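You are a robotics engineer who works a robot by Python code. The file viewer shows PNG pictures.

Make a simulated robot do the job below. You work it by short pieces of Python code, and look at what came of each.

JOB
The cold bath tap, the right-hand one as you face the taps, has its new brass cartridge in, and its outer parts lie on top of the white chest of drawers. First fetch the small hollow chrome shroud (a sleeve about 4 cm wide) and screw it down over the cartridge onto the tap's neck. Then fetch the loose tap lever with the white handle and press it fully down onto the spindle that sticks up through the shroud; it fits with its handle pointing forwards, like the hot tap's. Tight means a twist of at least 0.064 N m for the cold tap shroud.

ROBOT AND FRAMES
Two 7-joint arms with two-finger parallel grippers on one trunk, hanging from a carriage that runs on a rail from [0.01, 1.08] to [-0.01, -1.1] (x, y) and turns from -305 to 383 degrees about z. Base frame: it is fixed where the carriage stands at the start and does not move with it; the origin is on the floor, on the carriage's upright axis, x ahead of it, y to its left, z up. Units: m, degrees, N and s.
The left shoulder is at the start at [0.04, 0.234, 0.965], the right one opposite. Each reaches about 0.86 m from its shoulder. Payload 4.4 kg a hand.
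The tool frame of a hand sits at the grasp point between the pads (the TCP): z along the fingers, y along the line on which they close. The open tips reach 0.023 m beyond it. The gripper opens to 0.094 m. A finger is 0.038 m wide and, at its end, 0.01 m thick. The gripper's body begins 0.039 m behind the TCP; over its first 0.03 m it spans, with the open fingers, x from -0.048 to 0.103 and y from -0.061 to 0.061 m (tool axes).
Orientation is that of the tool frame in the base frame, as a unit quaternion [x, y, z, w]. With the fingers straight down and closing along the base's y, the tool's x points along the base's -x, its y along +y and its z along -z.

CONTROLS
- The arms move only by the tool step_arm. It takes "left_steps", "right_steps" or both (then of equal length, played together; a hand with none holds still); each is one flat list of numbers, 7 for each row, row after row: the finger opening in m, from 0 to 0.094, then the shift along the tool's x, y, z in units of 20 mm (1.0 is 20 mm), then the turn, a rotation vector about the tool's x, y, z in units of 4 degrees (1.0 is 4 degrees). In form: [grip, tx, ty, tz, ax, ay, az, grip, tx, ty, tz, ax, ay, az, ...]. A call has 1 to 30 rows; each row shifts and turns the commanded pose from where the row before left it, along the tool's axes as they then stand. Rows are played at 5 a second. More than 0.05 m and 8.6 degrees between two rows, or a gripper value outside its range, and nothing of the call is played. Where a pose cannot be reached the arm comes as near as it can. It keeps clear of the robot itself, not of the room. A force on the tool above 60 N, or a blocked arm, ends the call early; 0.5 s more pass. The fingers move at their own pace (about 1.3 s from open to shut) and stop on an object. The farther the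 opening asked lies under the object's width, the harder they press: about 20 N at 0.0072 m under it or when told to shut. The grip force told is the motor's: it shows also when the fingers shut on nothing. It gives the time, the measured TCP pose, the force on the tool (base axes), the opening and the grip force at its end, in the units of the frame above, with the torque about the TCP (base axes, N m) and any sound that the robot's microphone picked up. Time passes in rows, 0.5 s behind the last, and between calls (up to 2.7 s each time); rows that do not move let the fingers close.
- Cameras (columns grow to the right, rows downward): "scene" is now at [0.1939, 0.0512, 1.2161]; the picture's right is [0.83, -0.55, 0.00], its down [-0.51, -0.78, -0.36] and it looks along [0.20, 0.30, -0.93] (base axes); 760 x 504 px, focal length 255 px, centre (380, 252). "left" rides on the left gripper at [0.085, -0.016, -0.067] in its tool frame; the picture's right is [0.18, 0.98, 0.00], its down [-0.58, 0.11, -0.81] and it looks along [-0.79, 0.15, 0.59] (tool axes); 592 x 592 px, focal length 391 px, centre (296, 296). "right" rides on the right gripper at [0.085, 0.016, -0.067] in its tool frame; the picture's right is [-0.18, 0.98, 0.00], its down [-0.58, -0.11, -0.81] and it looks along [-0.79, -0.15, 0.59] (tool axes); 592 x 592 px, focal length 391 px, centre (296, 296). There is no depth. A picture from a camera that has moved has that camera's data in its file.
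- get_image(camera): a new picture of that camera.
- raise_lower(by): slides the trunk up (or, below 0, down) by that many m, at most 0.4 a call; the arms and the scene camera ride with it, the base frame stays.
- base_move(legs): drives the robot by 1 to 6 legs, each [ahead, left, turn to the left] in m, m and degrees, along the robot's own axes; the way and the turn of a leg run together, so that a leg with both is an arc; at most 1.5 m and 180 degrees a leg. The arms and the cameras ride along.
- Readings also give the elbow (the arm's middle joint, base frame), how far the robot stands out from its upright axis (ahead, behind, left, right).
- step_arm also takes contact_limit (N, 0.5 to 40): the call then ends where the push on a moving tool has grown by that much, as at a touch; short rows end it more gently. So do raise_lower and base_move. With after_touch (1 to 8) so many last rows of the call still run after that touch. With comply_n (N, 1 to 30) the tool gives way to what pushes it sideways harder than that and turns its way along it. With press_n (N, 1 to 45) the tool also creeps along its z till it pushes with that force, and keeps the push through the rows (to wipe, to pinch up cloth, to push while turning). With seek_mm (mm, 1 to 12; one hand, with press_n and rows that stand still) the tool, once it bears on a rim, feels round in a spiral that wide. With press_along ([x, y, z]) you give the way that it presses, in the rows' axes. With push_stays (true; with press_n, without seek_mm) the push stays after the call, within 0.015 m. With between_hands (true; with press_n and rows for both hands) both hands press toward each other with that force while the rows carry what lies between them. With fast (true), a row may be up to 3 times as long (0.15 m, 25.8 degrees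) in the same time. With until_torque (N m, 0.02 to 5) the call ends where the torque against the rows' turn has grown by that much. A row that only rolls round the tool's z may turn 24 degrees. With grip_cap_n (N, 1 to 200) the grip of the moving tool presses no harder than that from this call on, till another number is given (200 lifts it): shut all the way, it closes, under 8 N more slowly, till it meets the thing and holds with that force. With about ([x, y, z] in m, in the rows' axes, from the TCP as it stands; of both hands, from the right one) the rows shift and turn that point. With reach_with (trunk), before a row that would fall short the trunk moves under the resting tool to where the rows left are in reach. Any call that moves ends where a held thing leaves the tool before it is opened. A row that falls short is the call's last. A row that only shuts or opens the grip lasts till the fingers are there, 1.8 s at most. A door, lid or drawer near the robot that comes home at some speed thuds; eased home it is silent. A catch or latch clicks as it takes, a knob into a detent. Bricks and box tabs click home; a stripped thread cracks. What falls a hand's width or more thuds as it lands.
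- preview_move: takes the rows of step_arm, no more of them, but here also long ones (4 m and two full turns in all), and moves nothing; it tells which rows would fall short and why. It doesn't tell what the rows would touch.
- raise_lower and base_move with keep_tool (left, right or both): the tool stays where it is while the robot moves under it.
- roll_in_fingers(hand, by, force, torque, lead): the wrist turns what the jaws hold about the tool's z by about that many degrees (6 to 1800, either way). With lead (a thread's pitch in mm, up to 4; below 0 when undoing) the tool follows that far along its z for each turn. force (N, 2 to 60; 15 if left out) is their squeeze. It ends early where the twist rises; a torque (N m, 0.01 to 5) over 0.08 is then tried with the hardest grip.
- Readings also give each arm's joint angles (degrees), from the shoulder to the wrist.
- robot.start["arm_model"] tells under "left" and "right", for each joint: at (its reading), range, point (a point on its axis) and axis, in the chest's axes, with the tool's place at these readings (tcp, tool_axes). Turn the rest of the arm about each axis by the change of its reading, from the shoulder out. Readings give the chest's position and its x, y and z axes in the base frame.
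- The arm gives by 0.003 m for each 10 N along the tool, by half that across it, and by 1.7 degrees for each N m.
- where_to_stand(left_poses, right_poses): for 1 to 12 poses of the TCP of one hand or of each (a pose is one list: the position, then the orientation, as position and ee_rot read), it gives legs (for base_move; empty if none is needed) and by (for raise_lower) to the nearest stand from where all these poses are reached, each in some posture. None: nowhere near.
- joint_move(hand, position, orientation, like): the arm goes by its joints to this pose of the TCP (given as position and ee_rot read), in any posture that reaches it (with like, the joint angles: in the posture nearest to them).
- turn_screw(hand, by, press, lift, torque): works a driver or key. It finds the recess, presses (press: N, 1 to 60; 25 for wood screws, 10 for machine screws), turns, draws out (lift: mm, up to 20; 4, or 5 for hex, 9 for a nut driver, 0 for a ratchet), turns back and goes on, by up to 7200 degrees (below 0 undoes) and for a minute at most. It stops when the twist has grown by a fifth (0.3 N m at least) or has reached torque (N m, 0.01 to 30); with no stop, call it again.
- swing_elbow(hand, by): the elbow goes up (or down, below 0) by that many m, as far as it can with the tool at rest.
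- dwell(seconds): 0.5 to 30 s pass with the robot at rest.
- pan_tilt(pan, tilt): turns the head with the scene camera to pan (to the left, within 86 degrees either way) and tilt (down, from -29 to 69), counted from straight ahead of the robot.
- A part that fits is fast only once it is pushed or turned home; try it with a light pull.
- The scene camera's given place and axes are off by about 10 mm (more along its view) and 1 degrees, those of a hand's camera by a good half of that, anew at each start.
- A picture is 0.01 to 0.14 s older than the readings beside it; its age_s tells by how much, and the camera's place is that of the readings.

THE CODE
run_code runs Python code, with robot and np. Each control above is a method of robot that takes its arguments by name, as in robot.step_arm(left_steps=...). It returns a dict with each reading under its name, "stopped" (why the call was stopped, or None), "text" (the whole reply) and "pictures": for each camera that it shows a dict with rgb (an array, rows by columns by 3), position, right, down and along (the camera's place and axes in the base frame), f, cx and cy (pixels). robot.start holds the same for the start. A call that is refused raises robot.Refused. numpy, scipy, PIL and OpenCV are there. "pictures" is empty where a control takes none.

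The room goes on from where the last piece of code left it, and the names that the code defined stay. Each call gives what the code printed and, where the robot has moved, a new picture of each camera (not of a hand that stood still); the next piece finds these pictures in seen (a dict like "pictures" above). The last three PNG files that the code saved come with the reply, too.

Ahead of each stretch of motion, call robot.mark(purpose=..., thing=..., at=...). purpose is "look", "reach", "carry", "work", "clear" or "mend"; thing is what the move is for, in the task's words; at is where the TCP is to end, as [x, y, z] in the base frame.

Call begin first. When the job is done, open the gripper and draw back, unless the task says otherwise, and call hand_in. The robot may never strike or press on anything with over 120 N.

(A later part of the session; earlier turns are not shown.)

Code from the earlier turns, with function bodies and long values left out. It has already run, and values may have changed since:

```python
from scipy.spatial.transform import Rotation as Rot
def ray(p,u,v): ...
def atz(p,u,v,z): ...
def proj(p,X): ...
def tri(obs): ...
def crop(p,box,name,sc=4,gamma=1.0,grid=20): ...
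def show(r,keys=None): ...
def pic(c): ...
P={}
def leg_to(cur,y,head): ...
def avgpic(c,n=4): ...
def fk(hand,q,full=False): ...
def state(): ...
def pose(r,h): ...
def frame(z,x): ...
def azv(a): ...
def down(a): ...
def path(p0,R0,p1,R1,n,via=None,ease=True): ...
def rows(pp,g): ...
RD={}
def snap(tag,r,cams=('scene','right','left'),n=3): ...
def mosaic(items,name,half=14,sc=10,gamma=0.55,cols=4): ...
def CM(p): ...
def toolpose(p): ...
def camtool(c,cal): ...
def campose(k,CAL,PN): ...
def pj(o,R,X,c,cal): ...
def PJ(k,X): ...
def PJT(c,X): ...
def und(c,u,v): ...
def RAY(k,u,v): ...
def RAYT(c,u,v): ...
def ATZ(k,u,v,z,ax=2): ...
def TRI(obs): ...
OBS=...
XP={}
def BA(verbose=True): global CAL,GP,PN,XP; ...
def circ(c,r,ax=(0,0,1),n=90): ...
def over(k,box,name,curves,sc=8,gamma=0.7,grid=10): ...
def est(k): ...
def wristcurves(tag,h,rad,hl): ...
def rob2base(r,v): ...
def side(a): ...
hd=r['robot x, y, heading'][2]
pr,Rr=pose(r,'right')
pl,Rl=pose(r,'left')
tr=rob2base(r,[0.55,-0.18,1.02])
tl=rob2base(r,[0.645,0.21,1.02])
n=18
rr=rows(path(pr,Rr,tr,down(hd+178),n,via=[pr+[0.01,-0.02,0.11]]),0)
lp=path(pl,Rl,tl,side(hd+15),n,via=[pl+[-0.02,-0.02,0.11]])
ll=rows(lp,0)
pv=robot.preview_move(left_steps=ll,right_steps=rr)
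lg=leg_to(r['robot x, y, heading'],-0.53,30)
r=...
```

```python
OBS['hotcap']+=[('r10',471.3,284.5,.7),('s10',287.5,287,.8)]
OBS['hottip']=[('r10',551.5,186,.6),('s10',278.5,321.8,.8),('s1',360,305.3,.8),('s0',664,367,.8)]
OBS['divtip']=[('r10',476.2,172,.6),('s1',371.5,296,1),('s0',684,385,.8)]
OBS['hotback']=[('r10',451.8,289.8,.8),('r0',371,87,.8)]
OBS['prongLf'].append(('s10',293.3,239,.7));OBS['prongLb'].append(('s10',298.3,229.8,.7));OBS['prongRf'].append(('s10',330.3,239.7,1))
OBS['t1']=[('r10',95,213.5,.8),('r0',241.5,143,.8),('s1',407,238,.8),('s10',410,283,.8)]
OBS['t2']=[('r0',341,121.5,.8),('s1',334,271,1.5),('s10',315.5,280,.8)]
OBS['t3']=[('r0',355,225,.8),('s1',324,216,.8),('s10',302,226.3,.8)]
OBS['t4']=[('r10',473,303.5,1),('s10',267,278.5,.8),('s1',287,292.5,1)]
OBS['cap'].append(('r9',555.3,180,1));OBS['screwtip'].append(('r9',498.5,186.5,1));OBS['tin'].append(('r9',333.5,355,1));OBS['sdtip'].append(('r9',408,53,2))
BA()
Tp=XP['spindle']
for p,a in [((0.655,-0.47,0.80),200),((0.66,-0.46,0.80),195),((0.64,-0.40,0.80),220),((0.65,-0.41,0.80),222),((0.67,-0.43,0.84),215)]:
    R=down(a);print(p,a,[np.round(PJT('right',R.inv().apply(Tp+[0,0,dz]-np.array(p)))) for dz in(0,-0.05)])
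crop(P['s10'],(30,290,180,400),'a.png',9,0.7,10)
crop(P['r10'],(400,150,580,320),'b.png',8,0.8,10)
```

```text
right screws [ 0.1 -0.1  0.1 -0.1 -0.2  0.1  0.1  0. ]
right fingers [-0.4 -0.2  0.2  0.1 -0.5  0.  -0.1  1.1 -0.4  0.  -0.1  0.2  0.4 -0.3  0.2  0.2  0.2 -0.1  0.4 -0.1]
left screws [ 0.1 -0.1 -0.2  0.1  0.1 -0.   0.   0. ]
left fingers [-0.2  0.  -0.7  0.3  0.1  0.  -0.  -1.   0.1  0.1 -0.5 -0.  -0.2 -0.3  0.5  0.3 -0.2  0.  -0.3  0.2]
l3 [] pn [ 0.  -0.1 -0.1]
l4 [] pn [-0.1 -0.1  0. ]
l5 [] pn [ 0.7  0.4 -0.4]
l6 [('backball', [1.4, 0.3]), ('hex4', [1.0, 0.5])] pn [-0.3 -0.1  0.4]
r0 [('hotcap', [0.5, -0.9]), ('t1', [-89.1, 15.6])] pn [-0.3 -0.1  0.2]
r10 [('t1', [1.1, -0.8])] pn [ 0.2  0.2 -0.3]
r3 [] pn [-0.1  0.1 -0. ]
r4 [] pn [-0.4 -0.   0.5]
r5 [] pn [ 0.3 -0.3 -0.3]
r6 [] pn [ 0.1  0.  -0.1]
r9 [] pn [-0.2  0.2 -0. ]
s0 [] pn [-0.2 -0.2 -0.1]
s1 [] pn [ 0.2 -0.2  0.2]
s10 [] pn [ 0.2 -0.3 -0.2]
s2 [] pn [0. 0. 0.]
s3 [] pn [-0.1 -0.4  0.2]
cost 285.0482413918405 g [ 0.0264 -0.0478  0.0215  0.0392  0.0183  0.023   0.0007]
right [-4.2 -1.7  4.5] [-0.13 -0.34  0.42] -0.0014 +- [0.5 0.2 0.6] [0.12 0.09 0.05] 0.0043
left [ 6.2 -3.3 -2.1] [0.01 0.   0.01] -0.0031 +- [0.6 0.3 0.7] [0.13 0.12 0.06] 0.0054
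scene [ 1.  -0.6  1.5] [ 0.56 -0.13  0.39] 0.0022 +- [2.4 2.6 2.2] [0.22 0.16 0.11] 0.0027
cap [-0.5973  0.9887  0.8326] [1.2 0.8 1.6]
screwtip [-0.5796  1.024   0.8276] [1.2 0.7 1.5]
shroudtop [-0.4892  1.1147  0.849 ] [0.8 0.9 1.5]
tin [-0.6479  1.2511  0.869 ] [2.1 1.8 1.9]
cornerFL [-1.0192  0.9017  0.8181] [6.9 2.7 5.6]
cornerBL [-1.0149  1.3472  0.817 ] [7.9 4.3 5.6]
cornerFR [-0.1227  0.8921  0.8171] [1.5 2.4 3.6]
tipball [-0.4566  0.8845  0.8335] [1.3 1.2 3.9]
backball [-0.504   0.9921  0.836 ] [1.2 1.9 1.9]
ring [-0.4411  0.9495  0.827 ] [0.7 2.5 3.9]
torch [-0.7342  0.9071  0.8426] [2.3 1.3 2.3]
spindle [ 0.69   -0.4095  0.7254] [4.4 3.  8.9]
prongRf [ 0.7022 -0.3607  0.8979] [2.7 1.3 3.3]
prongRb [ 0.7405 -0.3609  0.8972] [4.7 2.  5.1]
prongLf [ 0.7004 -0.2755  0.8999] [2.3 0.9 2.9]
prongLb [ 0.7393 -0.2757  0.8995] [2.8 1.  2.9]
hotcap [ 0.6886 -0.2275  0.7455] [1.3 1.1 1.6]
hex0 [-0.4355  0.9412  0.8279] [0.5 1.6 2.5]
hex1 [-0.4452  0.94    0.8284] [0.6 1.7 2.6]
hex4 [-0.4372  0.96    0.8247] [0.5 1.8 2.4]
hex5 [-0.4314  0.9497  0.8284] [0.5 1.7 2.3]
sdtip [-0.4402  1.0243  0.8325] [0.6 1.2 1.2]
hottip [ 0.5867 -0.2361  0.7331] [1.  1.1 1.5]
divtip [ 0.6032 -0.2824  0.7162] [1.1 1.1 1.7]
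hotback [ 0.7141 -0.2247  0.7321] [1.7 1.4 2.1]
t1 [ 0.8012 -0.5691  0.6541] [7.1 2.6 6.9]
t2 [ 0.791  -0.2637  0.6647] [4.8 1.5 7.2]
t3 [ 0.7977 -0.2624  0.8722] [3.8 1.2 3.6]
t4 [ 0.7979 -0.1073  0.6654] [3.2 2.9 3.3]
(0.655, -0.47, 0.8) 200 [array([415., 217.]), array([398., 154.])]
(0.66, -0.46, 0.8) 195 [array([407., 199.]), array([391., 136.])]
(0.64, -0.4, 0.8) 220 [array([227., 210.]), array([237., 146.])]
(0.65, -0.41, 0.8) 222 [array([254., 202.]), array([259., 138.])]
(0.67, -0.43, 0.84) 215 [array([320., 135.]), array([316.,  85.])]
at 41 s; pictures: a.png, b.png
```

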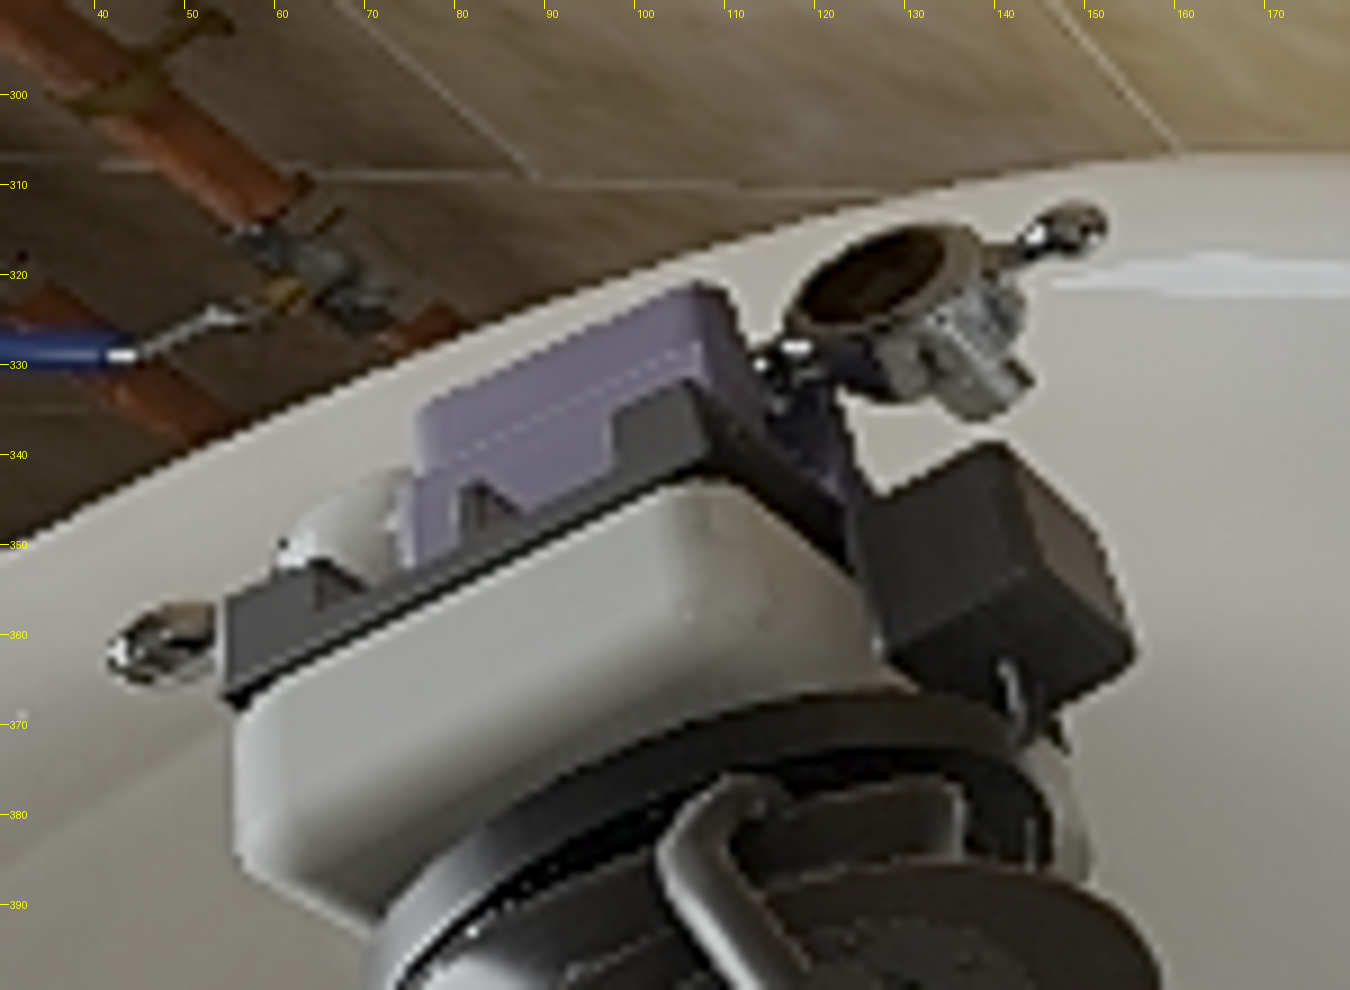

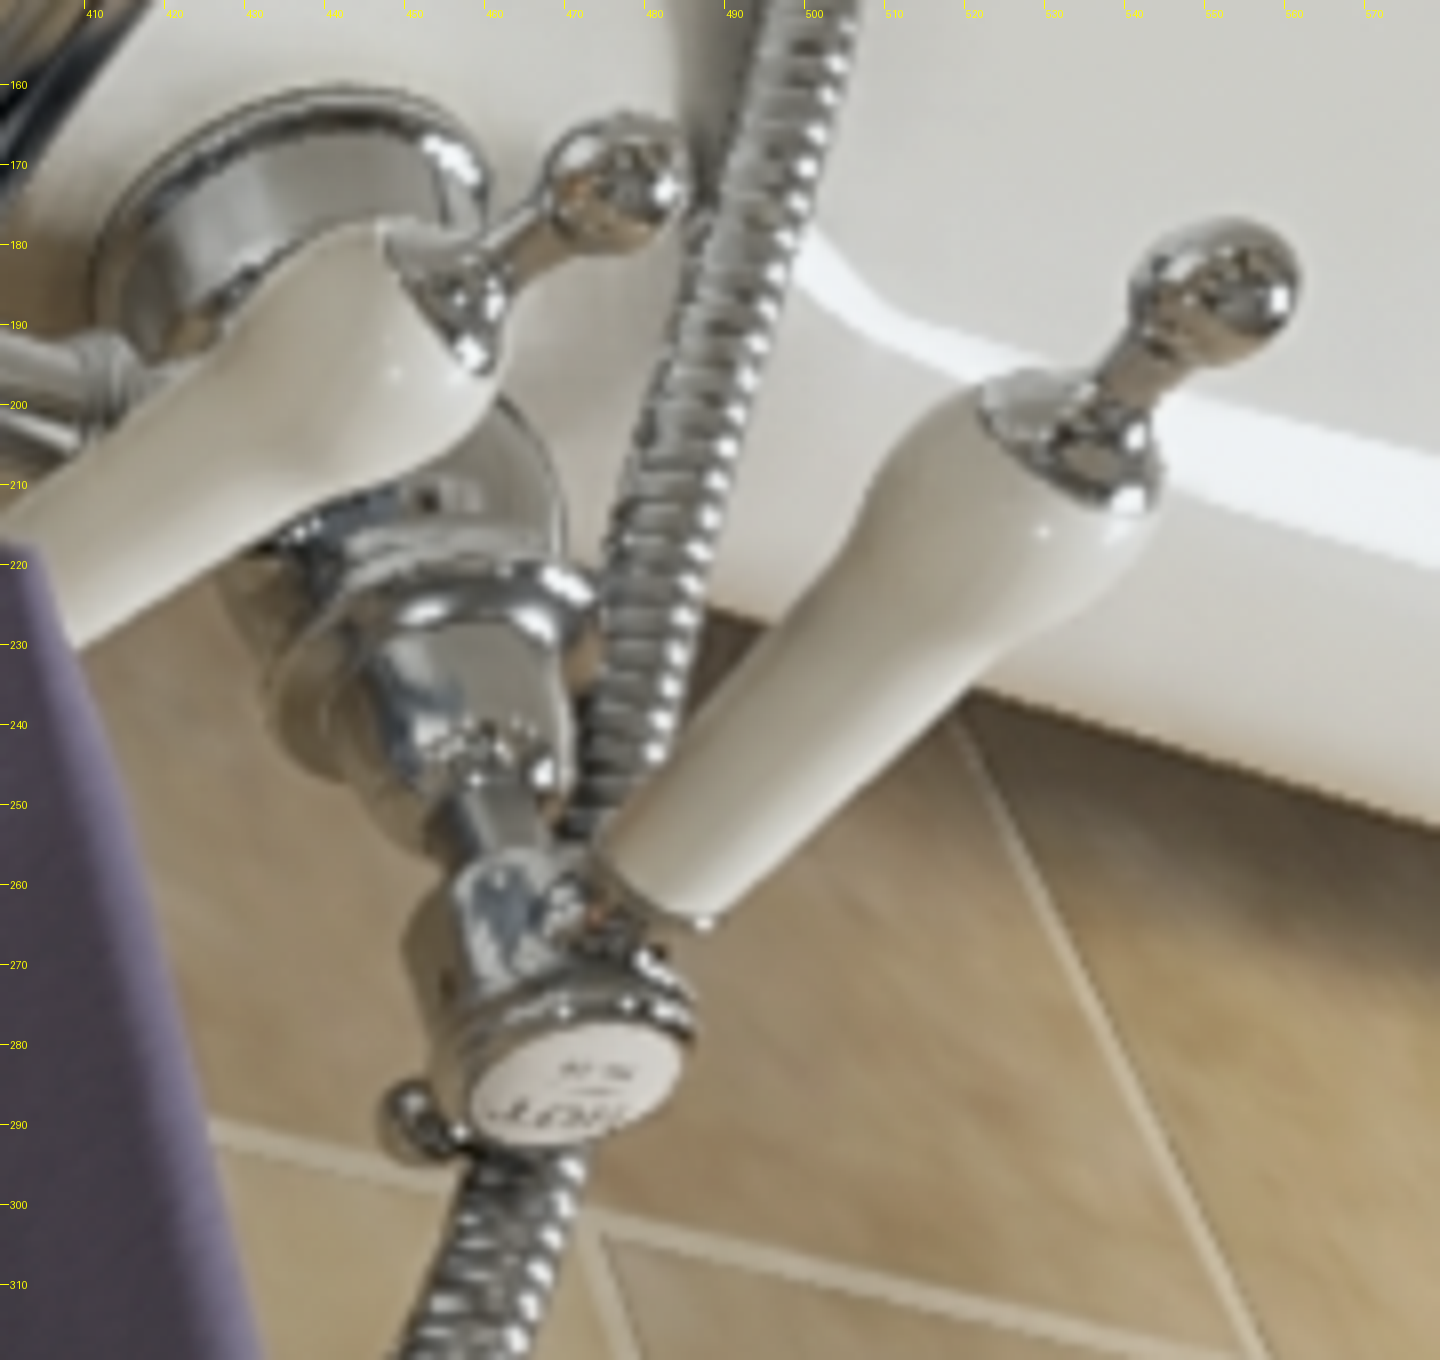

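```python
OBS['t1']=[o for o in OBS['t1'] if o[0]!='r0']
T,R=est('l10')
for uv in [(139,339),(155,362),(143,353),(125,345),(148,315.5),(47,361),(126.5,320),(139,334)]:
    o,d=RAY('s10',*uv);o=R.inv().apply(o-T);d=R.inv().apply(d);print(uv,[np.round(o+d*(y-o[1])/d[1],4) for y in(0.011,0,-0.028)])
tg=np.array([0.648,-0.472,0.79]);R=down(200);print([np.round(PJT('right',R.inv().apply(Tp+[0,0,dz]-tg))) for dz in(0,-0.05)])
pr,Rr=pose(r,'right');n=9
rr=rows(path(pr,Rr,tg,R,n),0)
pv=robot.preview_move(right_steps=rr);print(pv['text'])
robot.mark(purpose="carry",thing="chrome shroud",at=[0.689,-0.408,0.705])
r=robot.step_arm(right_steps=rr);print(r['text'])
snap('11',r,('scene','right'))
crop(P['s11'],(250,170,530,380),'a.png',5,0.7,20)
crop(P['r11'],(330,30,592,330),'b.png',5,0.7,20)
```

```text
(139, 339) [array([-0.0438,  0.011 , -0.0447]), array([-0.0404,  0.    , -0.0315]), array([-0.0319, -0.028 ,  0.0019])]
(155, 362) [array([-0.0525,  0.011 , -0.1047]), array([-0.0494,  0.    , -0.0935]), array([-0.0416, -0.028 , -0.0649])]
(143, 353) [array([-0.0434,  0.011 , -0.0763]), array([-0.0401,  0.    , -0.0642]), array([-0.0315, -0.028 , -0.0334])]
(125, 345) [array([-0.0273,  0.011 , -0.0419]), array([-0.0234,  0.    , -0.0287]), array([-0.0136, -0.028 ,  0.0049])]
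(148, 315.5) [array([-0.0625,  0.011 , -0.0026]), array([-0.0598,  0.    ,  0.0119]), array([-0.0528, -0.028 ,  0.0487])]
(47, 361) [array([0.0537, 0.011 , 0.0058]), array([0.0601, 0.    , 0.0206]), array([ 0.0765, -0.028 ,  0.0581])]
(126.5, 320) [array([-0.0363,  0.011 ,  0.0117]), array([-0.0327,  0.    ,  0.0266]), array([-0.0236, -0.028 ,  0.0646])]
(139, 334) [array([-0.0454,  0.011 , -0.0342]), array([-0.0421,  0.    , -0.0207]), array([-0.0338, -0.028 ,  0.0136])]
[array([417., 244.]), array([400., 176.])]
every row is in reach
time_s: 43.5
left_position: [0.4236, -0.063, 0.9014]
left_ee_rot: [0.257, 0.66, 0.658, 0.255]
left_force: [0.2, 0.4, -1.3]
left_wrist_torque: [0.02, 0.0, 0.01]
left_gripper_width: 0.0188
left_grasp_force: 20.3
left_joint angles: [108.1, 35.0, -124.9, 109.4, 4.0, -84.0, 27.5]
left_elbow: [0.0618, -0.0393, 1.0503]
right_position: [0.6505, -0.474, 0.7926]
right_ee_rot: [-0.174, 0.985, 0.0, 0.002]
right_force: [0.5, -0.5, -0.7]
right_wrist_torque: [-0.03, -0.01, 0.01]
right_gripper_width: 0.0267
right_grasp_force: 20.2
right_joint angles: [103.8, 36.7, -115.1, 80.9, -76.2, 75.4, -127.4]
right_elbow: [0.5246, -0.7678, 1.0306]
right joints allow a turn about the tool's z of: [310.0, -40.0]
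trunk travel left (down, up): [-0.263, 0.507]
robot x, y, heading: [-0.006, -0.5852, 32.3]
stands out: [0.672, 0.094, 0.508, 0.518]
chest position: [-0.0058, -0.587, 0.9666]
chest axes: [[0.8437, 0.5368, -0.0001], [-0.5368, 0.8437, 0.0], [0.0001, 0.0, 1.0]]
head pan, tilt: [-30.0, 40.0]
at 43 s; pictures: scene, right, a.png, b.png
```

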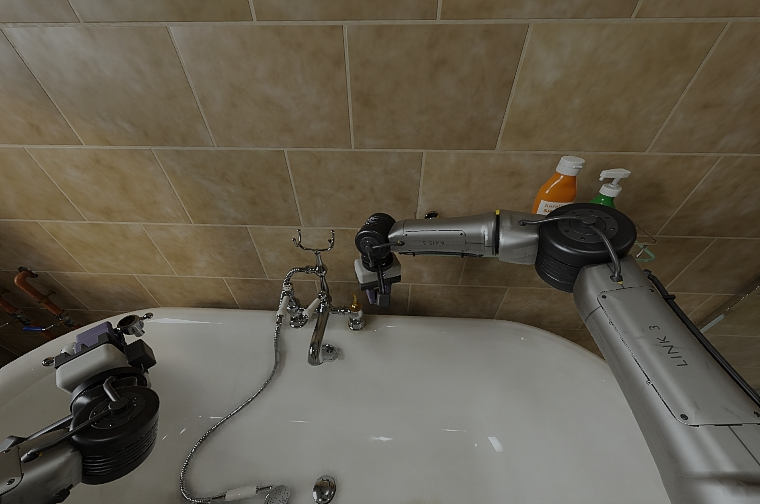

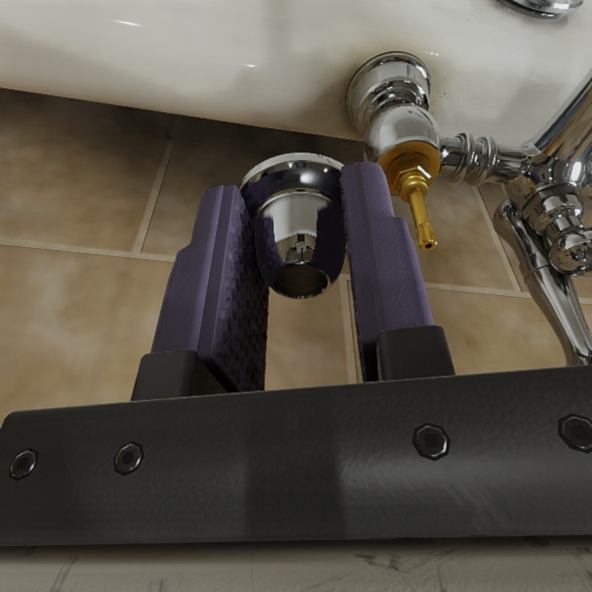

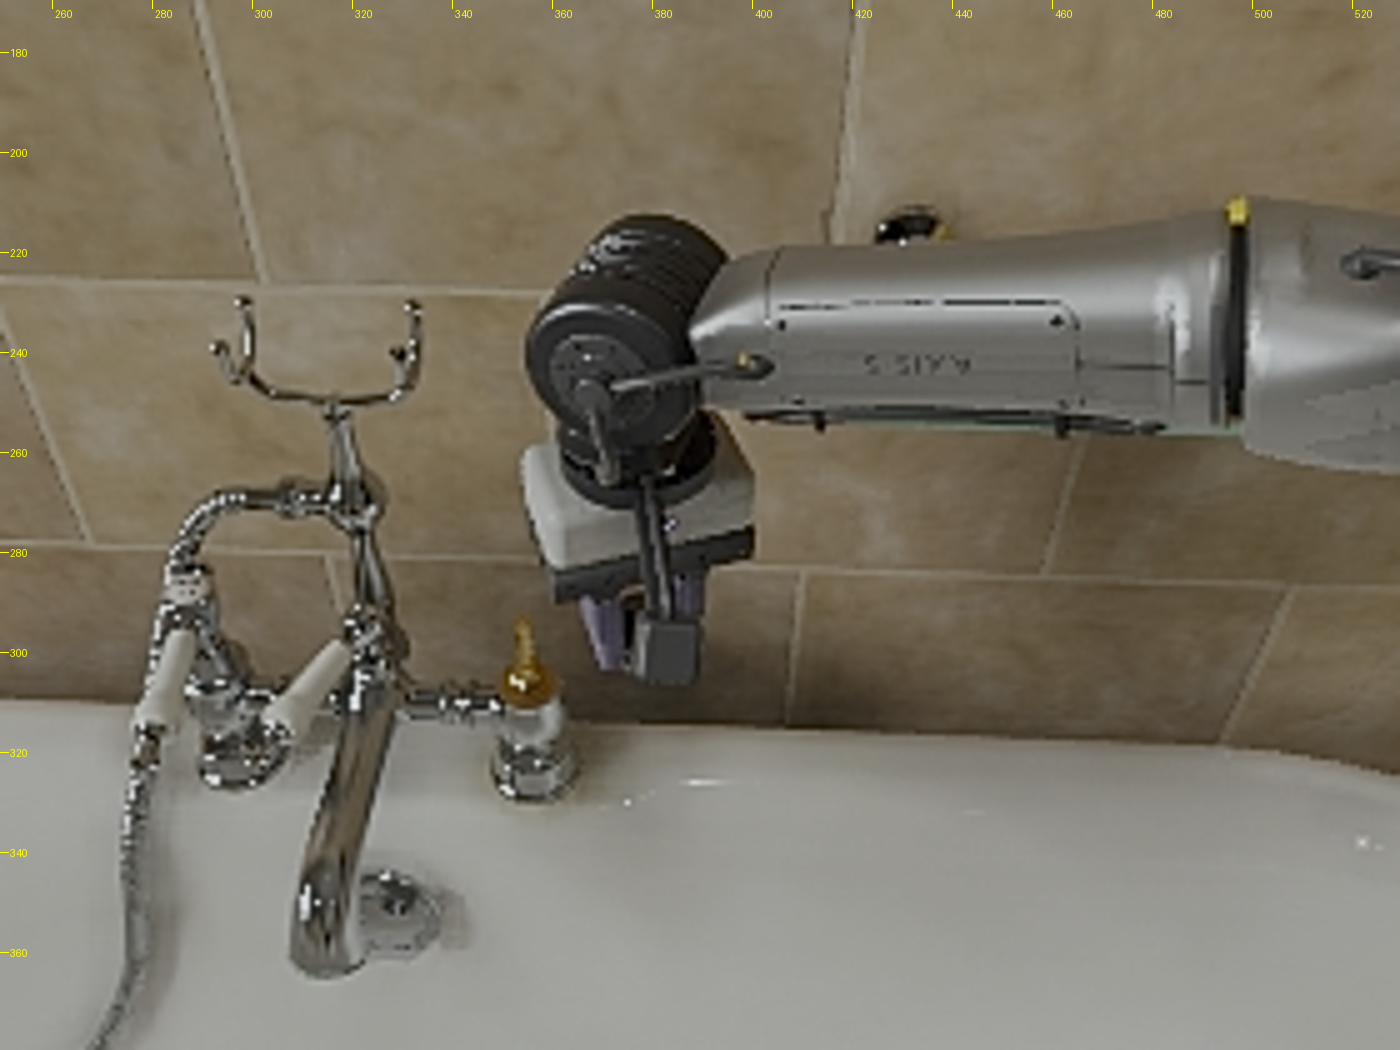

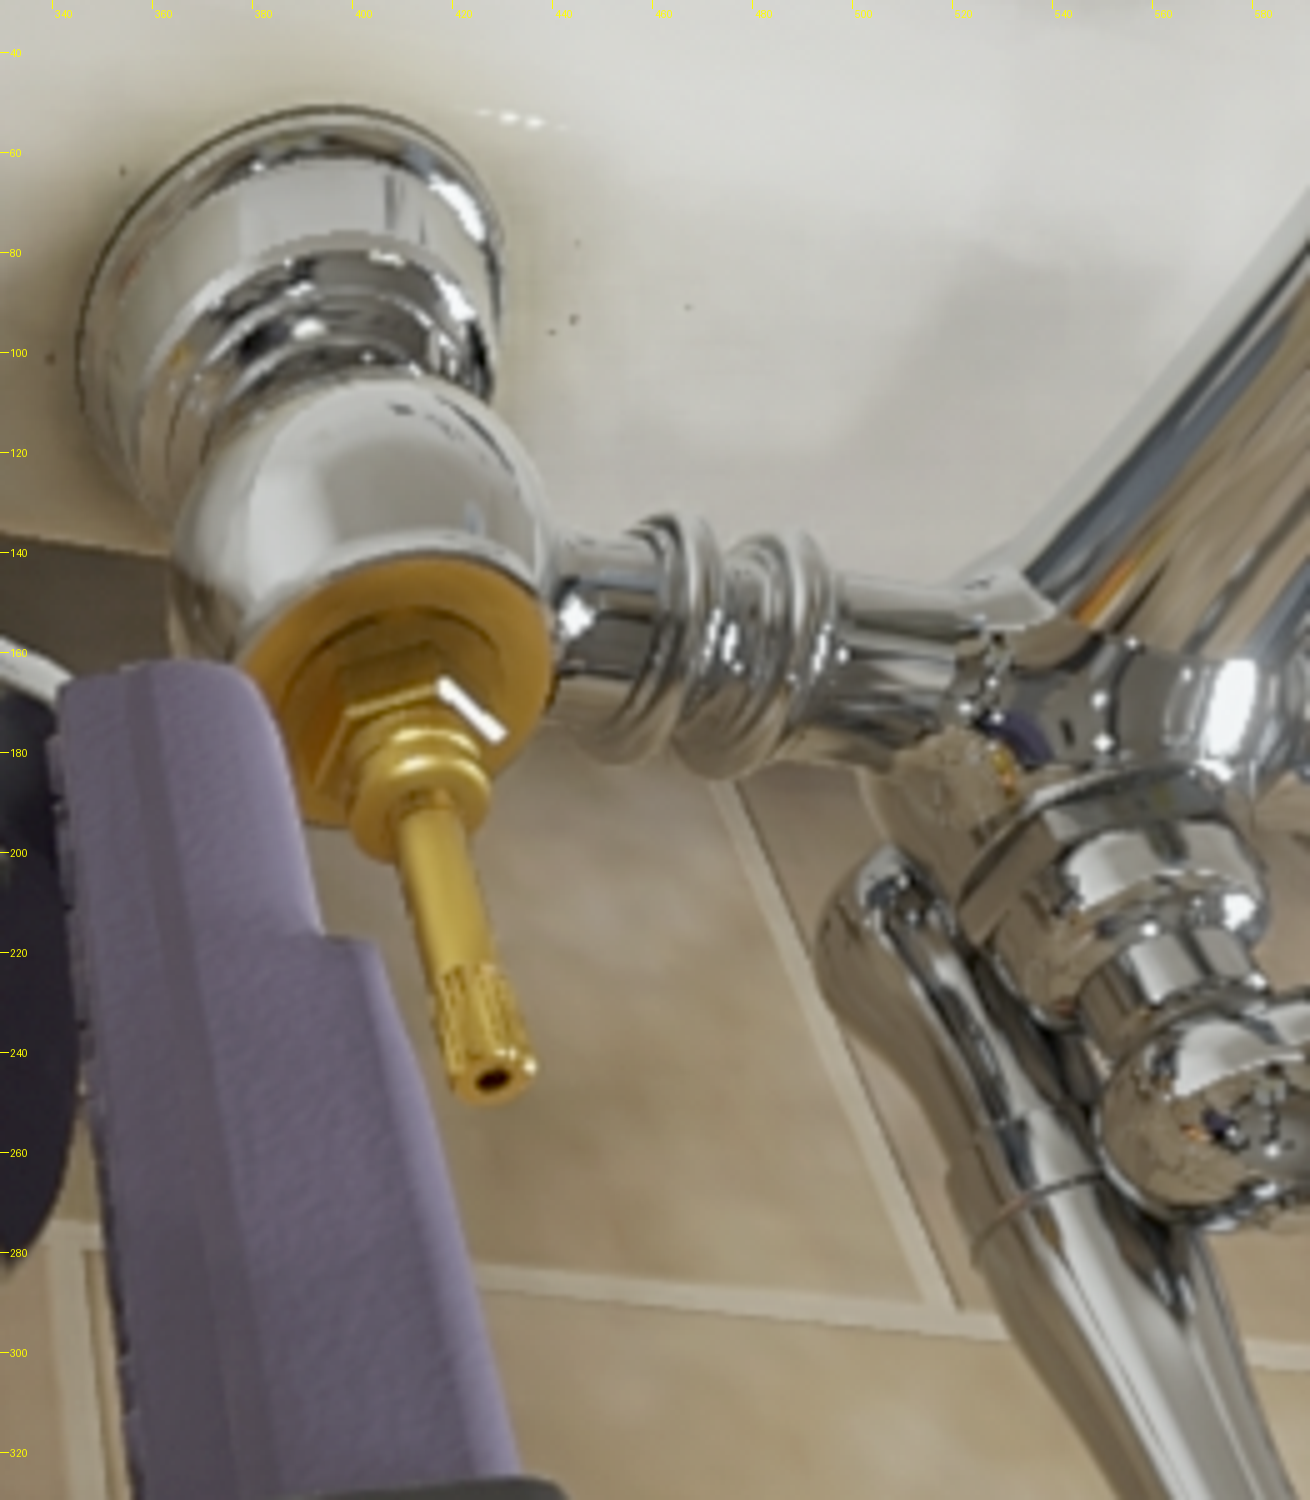

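```python
OBS['spindle']+=[('r11',428,245,.5),('s11',354,293.8,.8)]
OBS['t1'].append(('r11',136,255,.8));OBS['t2'].append(('r11',517.5,293.5,.8));OBS['t2']=[o for o in OBS['t2'] if o[:2]!=('r11',517.5)]+[('r11',517.5,293.5,.8)]
OBS['prongRf']=[o for o in OBS['prongRf'] if o[0]!='s10']+[('s11',329.3,240,.7)];OBS['prongRb'].append(('s11',332.2,230.8,.7))
OBS['speck']=[('r11',444.3,93.3,.5),('r10',319.7,135.7,.6)]
OBS['speck2']=[('r11',354.2,63.7,.5),('r10',262,108,.7)]
BA()
Tp=XP['spindle']
tprof=[(0,0.0038),(-0.012,0.0038),(-0.034,0.008),(-0.042,0.0098),(-0.050,0.012),(-0.050,0.018),(-0.122,0.027)]
over('r11',(335,40,460,260),'a.png',[PJ('r11',circ(Tp+[0,0,z],q,n=60)) for z,q in tprof],sc=6)
over('r0',(195,15,260,110),'b.png',[PJ('r0',circ(Tp+[0,0,z],q,n=40)) for z,q in tprof],sc=10)
prof=[(0,0.0080),(-0.008,0.0115),(-0.0205,0.0140),(-0.0245,0.0203),(-0.028,0.0200)]
for x in(0,):
    o,d=RAYT('right',300.3,281.3);Stop=o+d*(x-o[0])/d[0];print(Stop)
o,d=RAYT('right',300.3,268);print('r6 top',o+d*(-0.00046-o[0])/d[0])
over('r11',(220,140,380,310),'c.png',[PJT('right',circ(Stop+[0,0,-z],q)) for z,q in prof],sc=7)
```

```text
right screws [ 0.  -0.1  0.1 -0.1 -0.1  0.1  0.1  0.1]
right fingers [-0.4 -0.3  0.3  0.1 -0.6  0.1 -0.2  1.2 -0.4 -0.  -0.1  0.1  0.4 -0.3  0.2  0.2  0.2 -0.2  0.4 -0.1]
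left screws [ 0.1 -0.1 -0.2  0.1  0.2 -0.   0.   0. ]
left fingers [-0.2  0.1 -0.6  0.4  0.1  0.1 -0.1 -1.   0.   0.1 -0.5 -0.  -0.3 -0.3  0.4  0.3 -0.1  0.  -0.4  0.2]
l3 [] pn [ 0.  -0.1 -0.1]
l4 [] pn [-0.1 -0.1  0. ]
l5 [] pn [ 0.7  0.4 -0.4]
l6 [('backball', [1.4, 0.4]), ('hex4', [1.0, 0.5])] pn [-0.3 -0.1  0.4]
r0 [('t2', [-0.5, 3.5])] pn [ 0.1 -0.   0.1]
r10 [] pn [ 0.6 -0.2  0.4]
r11 [] pn [-0.9  0.3 -0.7]
r3 [] pn [ 0.   0.1 -0.1]
r4 [] pn [-0.4  0.   0.6]
r5 [] pn [ 0.3 -0.2 -0.3]
r6 [] pn [ 0.1  0.  -0. ]
r9 [] pn [-0.1  0.2 -0. ]
s0 [] pn [-0.2 -0.2 -0.2]
s1 [] pn [0.1 0.  0.2]
s10 [] pn [ 0.2 -0.3 -0.1]
s11 [] pn [ 0.3 -0.1  0.2]
s2 [] pn [-0.  -0.1 -0. ]
s3 [] pn [ 0.1 -0.5 -0.1]
cost 36.1336633691074 g [ 0.0266 -0.0479  0.0215  0.0392  0.0184  0.023   0.0007]
right [-4.  -1.7  4.5] [-0.21 -0.31  0.42] -0.0015 +- [0.5 0.2 0.6] [0.12 0.09 0.05] 0.0043
left [ 6.4 -3.3 -2.1] [-0.06 -0.01 -0.  ] -0.0037 +- [0.6 0.3 0.7] [0.13 0.12 0.06] 0.0054
scene [-0.1  0.5  0.9] [ 0.77 -0.05  0.32] 0.0017 +- [2.3 2.5 2.2] [0.21 0.16 0.11] 0.0026
cap [-0.5973  0.9887  0.8329] [1.2 0.8 1.6]
screwtip [-0.5797  1.024   0.8279] [1.2 0.7 1.5]
shroudtop [-0.4894  1.1148  0.8489] [0.8 0.9 1.4]
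tin [-0.648   1.251   0.8696] [2.1 1.8 1.9]
cornerFL [-1.0202  0.902   0.8178] [6.9 2.7 5.5]
cornerBL [-1.0141  1.3467  0.8187] [7.9 4.2 5.5]
cornerFR [-0.1229  0.8915  0.8189] [1.5 2.3 3.6]
tipball [-0.4564  0.8843  0.8341] [1.3 1.2 3.9]
backball [-0.504   0.9921  0.8362] [1.2 1.9 1.9]
ring [-0.4411  0.9494  0.8271] [0.7 2.5 3.9]
torch [-0.7344  0.9072  0.8428] [2.3 1.3 2.3]
spindle [ 0.6887 -0.4071  0.7308] [1.3 0.8 1.4]
prongRf [ 0.7004 -0.359   0.9013] [2.4 1.2 2.9]
prongRb [ 0.738  -0.3592  0.9012] [2.8 1.2 3. ]
prongLf [ 0.7006 -0.275   0.9011] [2.2 0.9 2.7]
prongLb [ 0.7394 -0.2752  0.9008] [2.6 1.  2.8]
hotcap [ 0.6897 -0.2272  0.746 ] [1.2 1.  1.5]
hex0 [-0.4355  0.9412  0.8279] [0.5 1.7 2.5]
hex1 [-0.4452  0.94    0.8283] [0.6 1.7 2.6]
hex4 [-0.4372  0.9601  0.8247] [0.5 1.8 2.4]
hex5 [-0.4314  0.9498  0.8284] [0.5 1.7 2.3]
sdtip [-0.4402  1.0244  0.8326] [0.6 1.2 1.2]
hottip [ 0.5875 -0.2361  0.7332] [1.  1.1 1.4]
divtip [ 0.6042 -0.2823  0.7163] [1.1 1.1 1.6]
hotback [ 0.7157 -0.2239  0.732 ] [1.6 1.4 2. ]
t1 [ 0.7961 -0.5683  0.6635] [5.8 2.1 5.2]
t2 [ 0.7988 -0.2637  0.662 ] [1.9 1.5 1.9]
t3 [ 0.7977 -0.2619  0.8736] [3.7 1.1 3.5]
t4 [ 0.7987 -0.1077  0.6666] [3.1 2.8 3.2]
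speck [ 0.6821 -0.37    0.5958] [2.6 2.  4.9]
speck2 [ 0.6751 -0.4327  0.5921] [3.1 1.3 6.6]
[ 0.         -0.00015015  0.00209219]
r6 top [-0.00046    -0.00018525  0.00711013]
at 43 s; pictures: a.png, b.png, c.png
```

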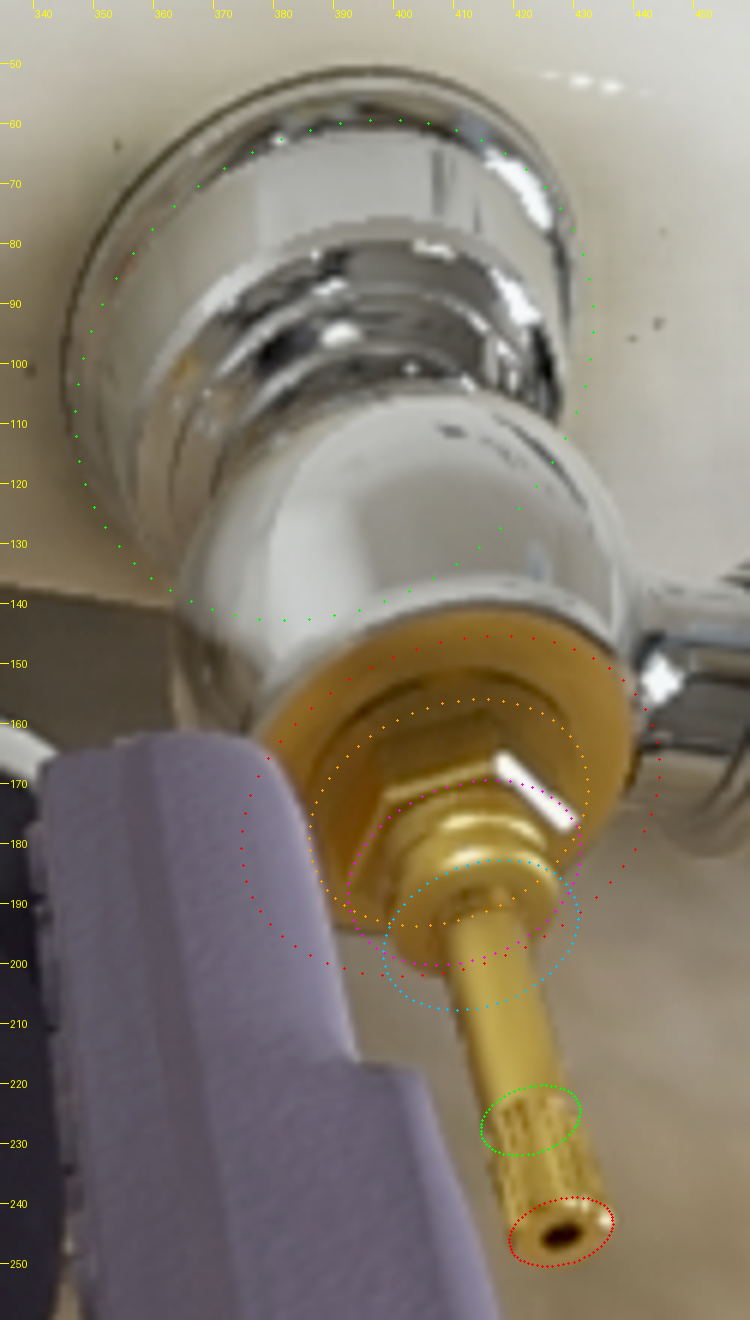

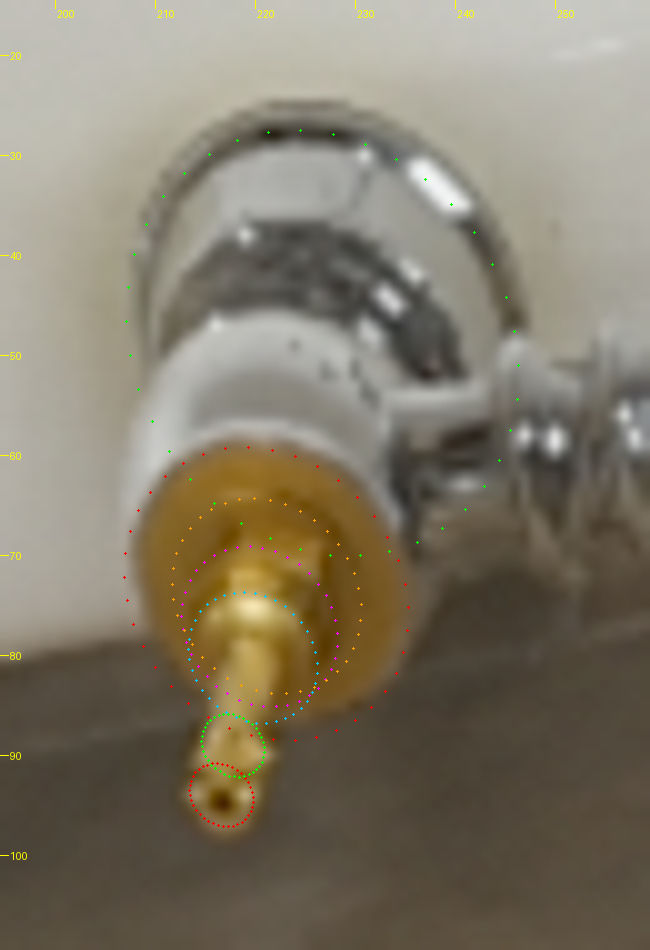

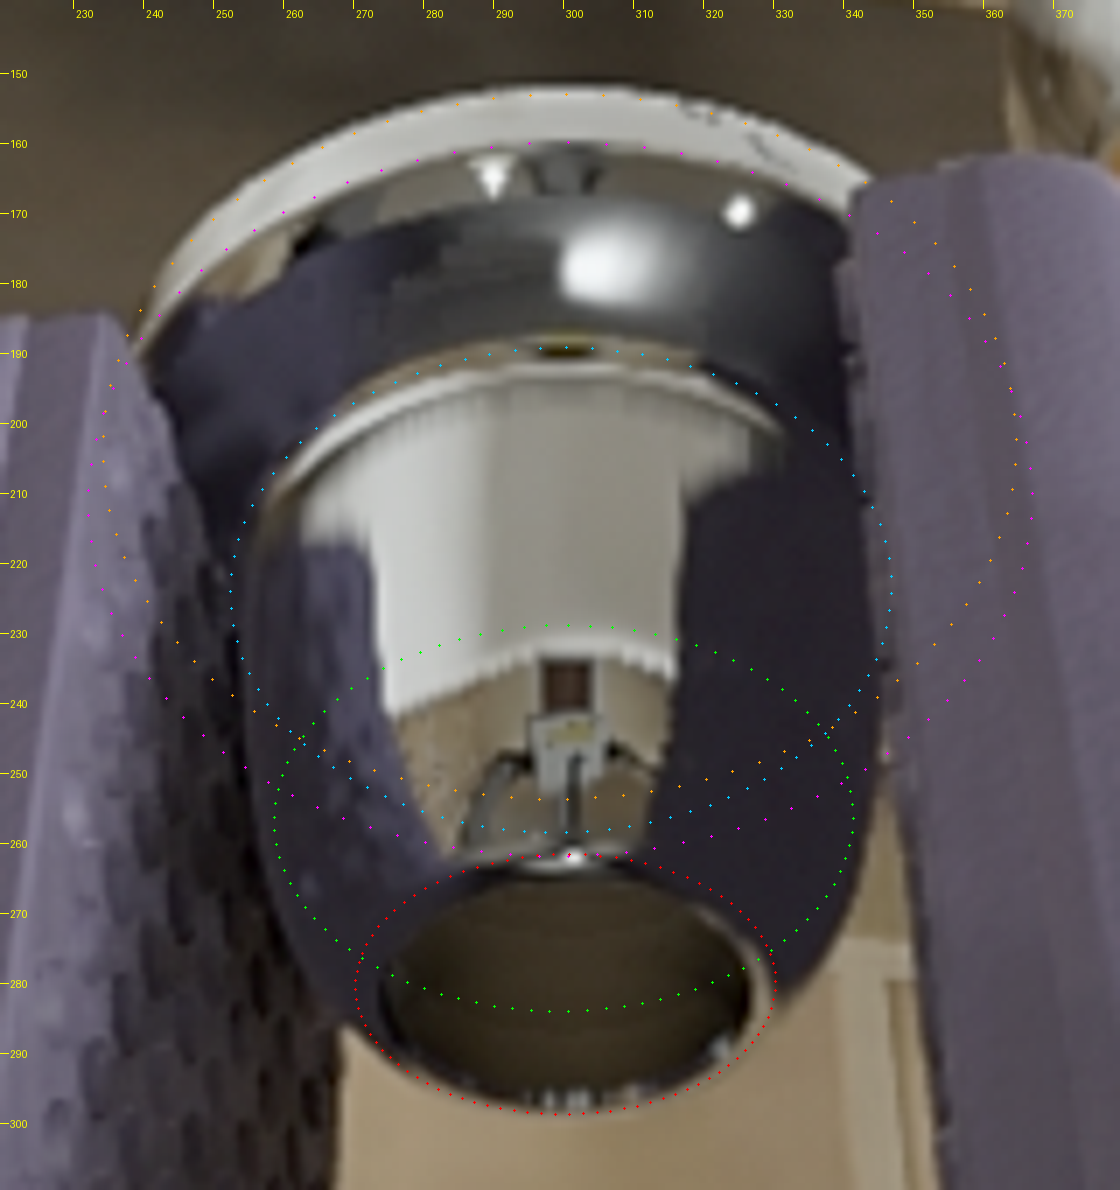

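```python
pr,Rr=est('r11');tg=np.array([Tp[0],Tp[1],0.7665])
rr=rows(path(pr,Rr,tg,down(207),8,via=[[0.672,-0.432,0.770]]),0)
pv=robot.preview_move(right_steps=rr);print(pv['text'])
r=robot.step_arm(right_steps=rr,contact_limit=4);print(r['text'])
snap('12',r,('scene','right'))
crop(P['s12'],(280,190,460,340),'a.png',8,0.6,10)
tprof=[(0,0.0038),(-0.038,0.007),(-0.0545,0.0172),(-0.131,0.0275)]
over('r12',(220,30,390,310),'b.png',[PJ('r12',circ(Tp+[0,0,z],q,n=60)) for z,q in tprof],sc=5)
over('r11',(335,40,460,260),'c.png',[PJ('r11',circ(Tp+[0,0,z],q,n=60)) for z,q in tprof],sc=6)
```

```text
every row is in reach
time_s: 47.2
left_position: [0.4236, -0.0631, 0.9014]
left_ee_rot: [0.257, 0.66, 0.658, 0.255]
left_force: [0.0, 0.8, -1.1]
left_wrist_torque: [-0.01, 0.03, -0.01]
left_gripper_width: 0.0188
left_grasp_force: 20.2
left_joint angles: [108.1, 35.0, -124.9, 109.4, 4.0, -84.0, 27.5]
left_elbow: [0.0618, -0.0393, 1.0503]
right_position: [0.6867, -0.4068, 0.7664]
right_ee_rot: [-0.233, 0.973, 0.0, -0.002]
right_force: [-1.3, -0.1, -1.0]
right_wrist_torque: [0.03, 0.0, 0.03]
right_gripper_width: 0.0267
right_grasp_force: 20.1
right_joint angles: [96.3, 23.7, -112.0, 57.6, -74.3, 77.1, -143.4]
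right_elbow: [0.5192, -0.6792, 0.994]
right joints allow a turn about the tool's z of: [320.0, -30.0]
trunk travel left (down, up): [-0.263, 0.507]
robot x, y, heading: [-0.006, -0.5852, 32.3]
stands out: [0.735, 0.094, 0.507, 0.439]
chest position: [-0.0058, -0.587, 0.9666]
chest axes: [[0.8437, 0.5368, -0.0001], [-0.5368, 0.8437, 0.0], [0.0001, 0.0001, 1.0]]
head pan, tilt: [-30.0, 40.0]
at 47 s; pictures: scene, right, a.png, b.png, c.png
```

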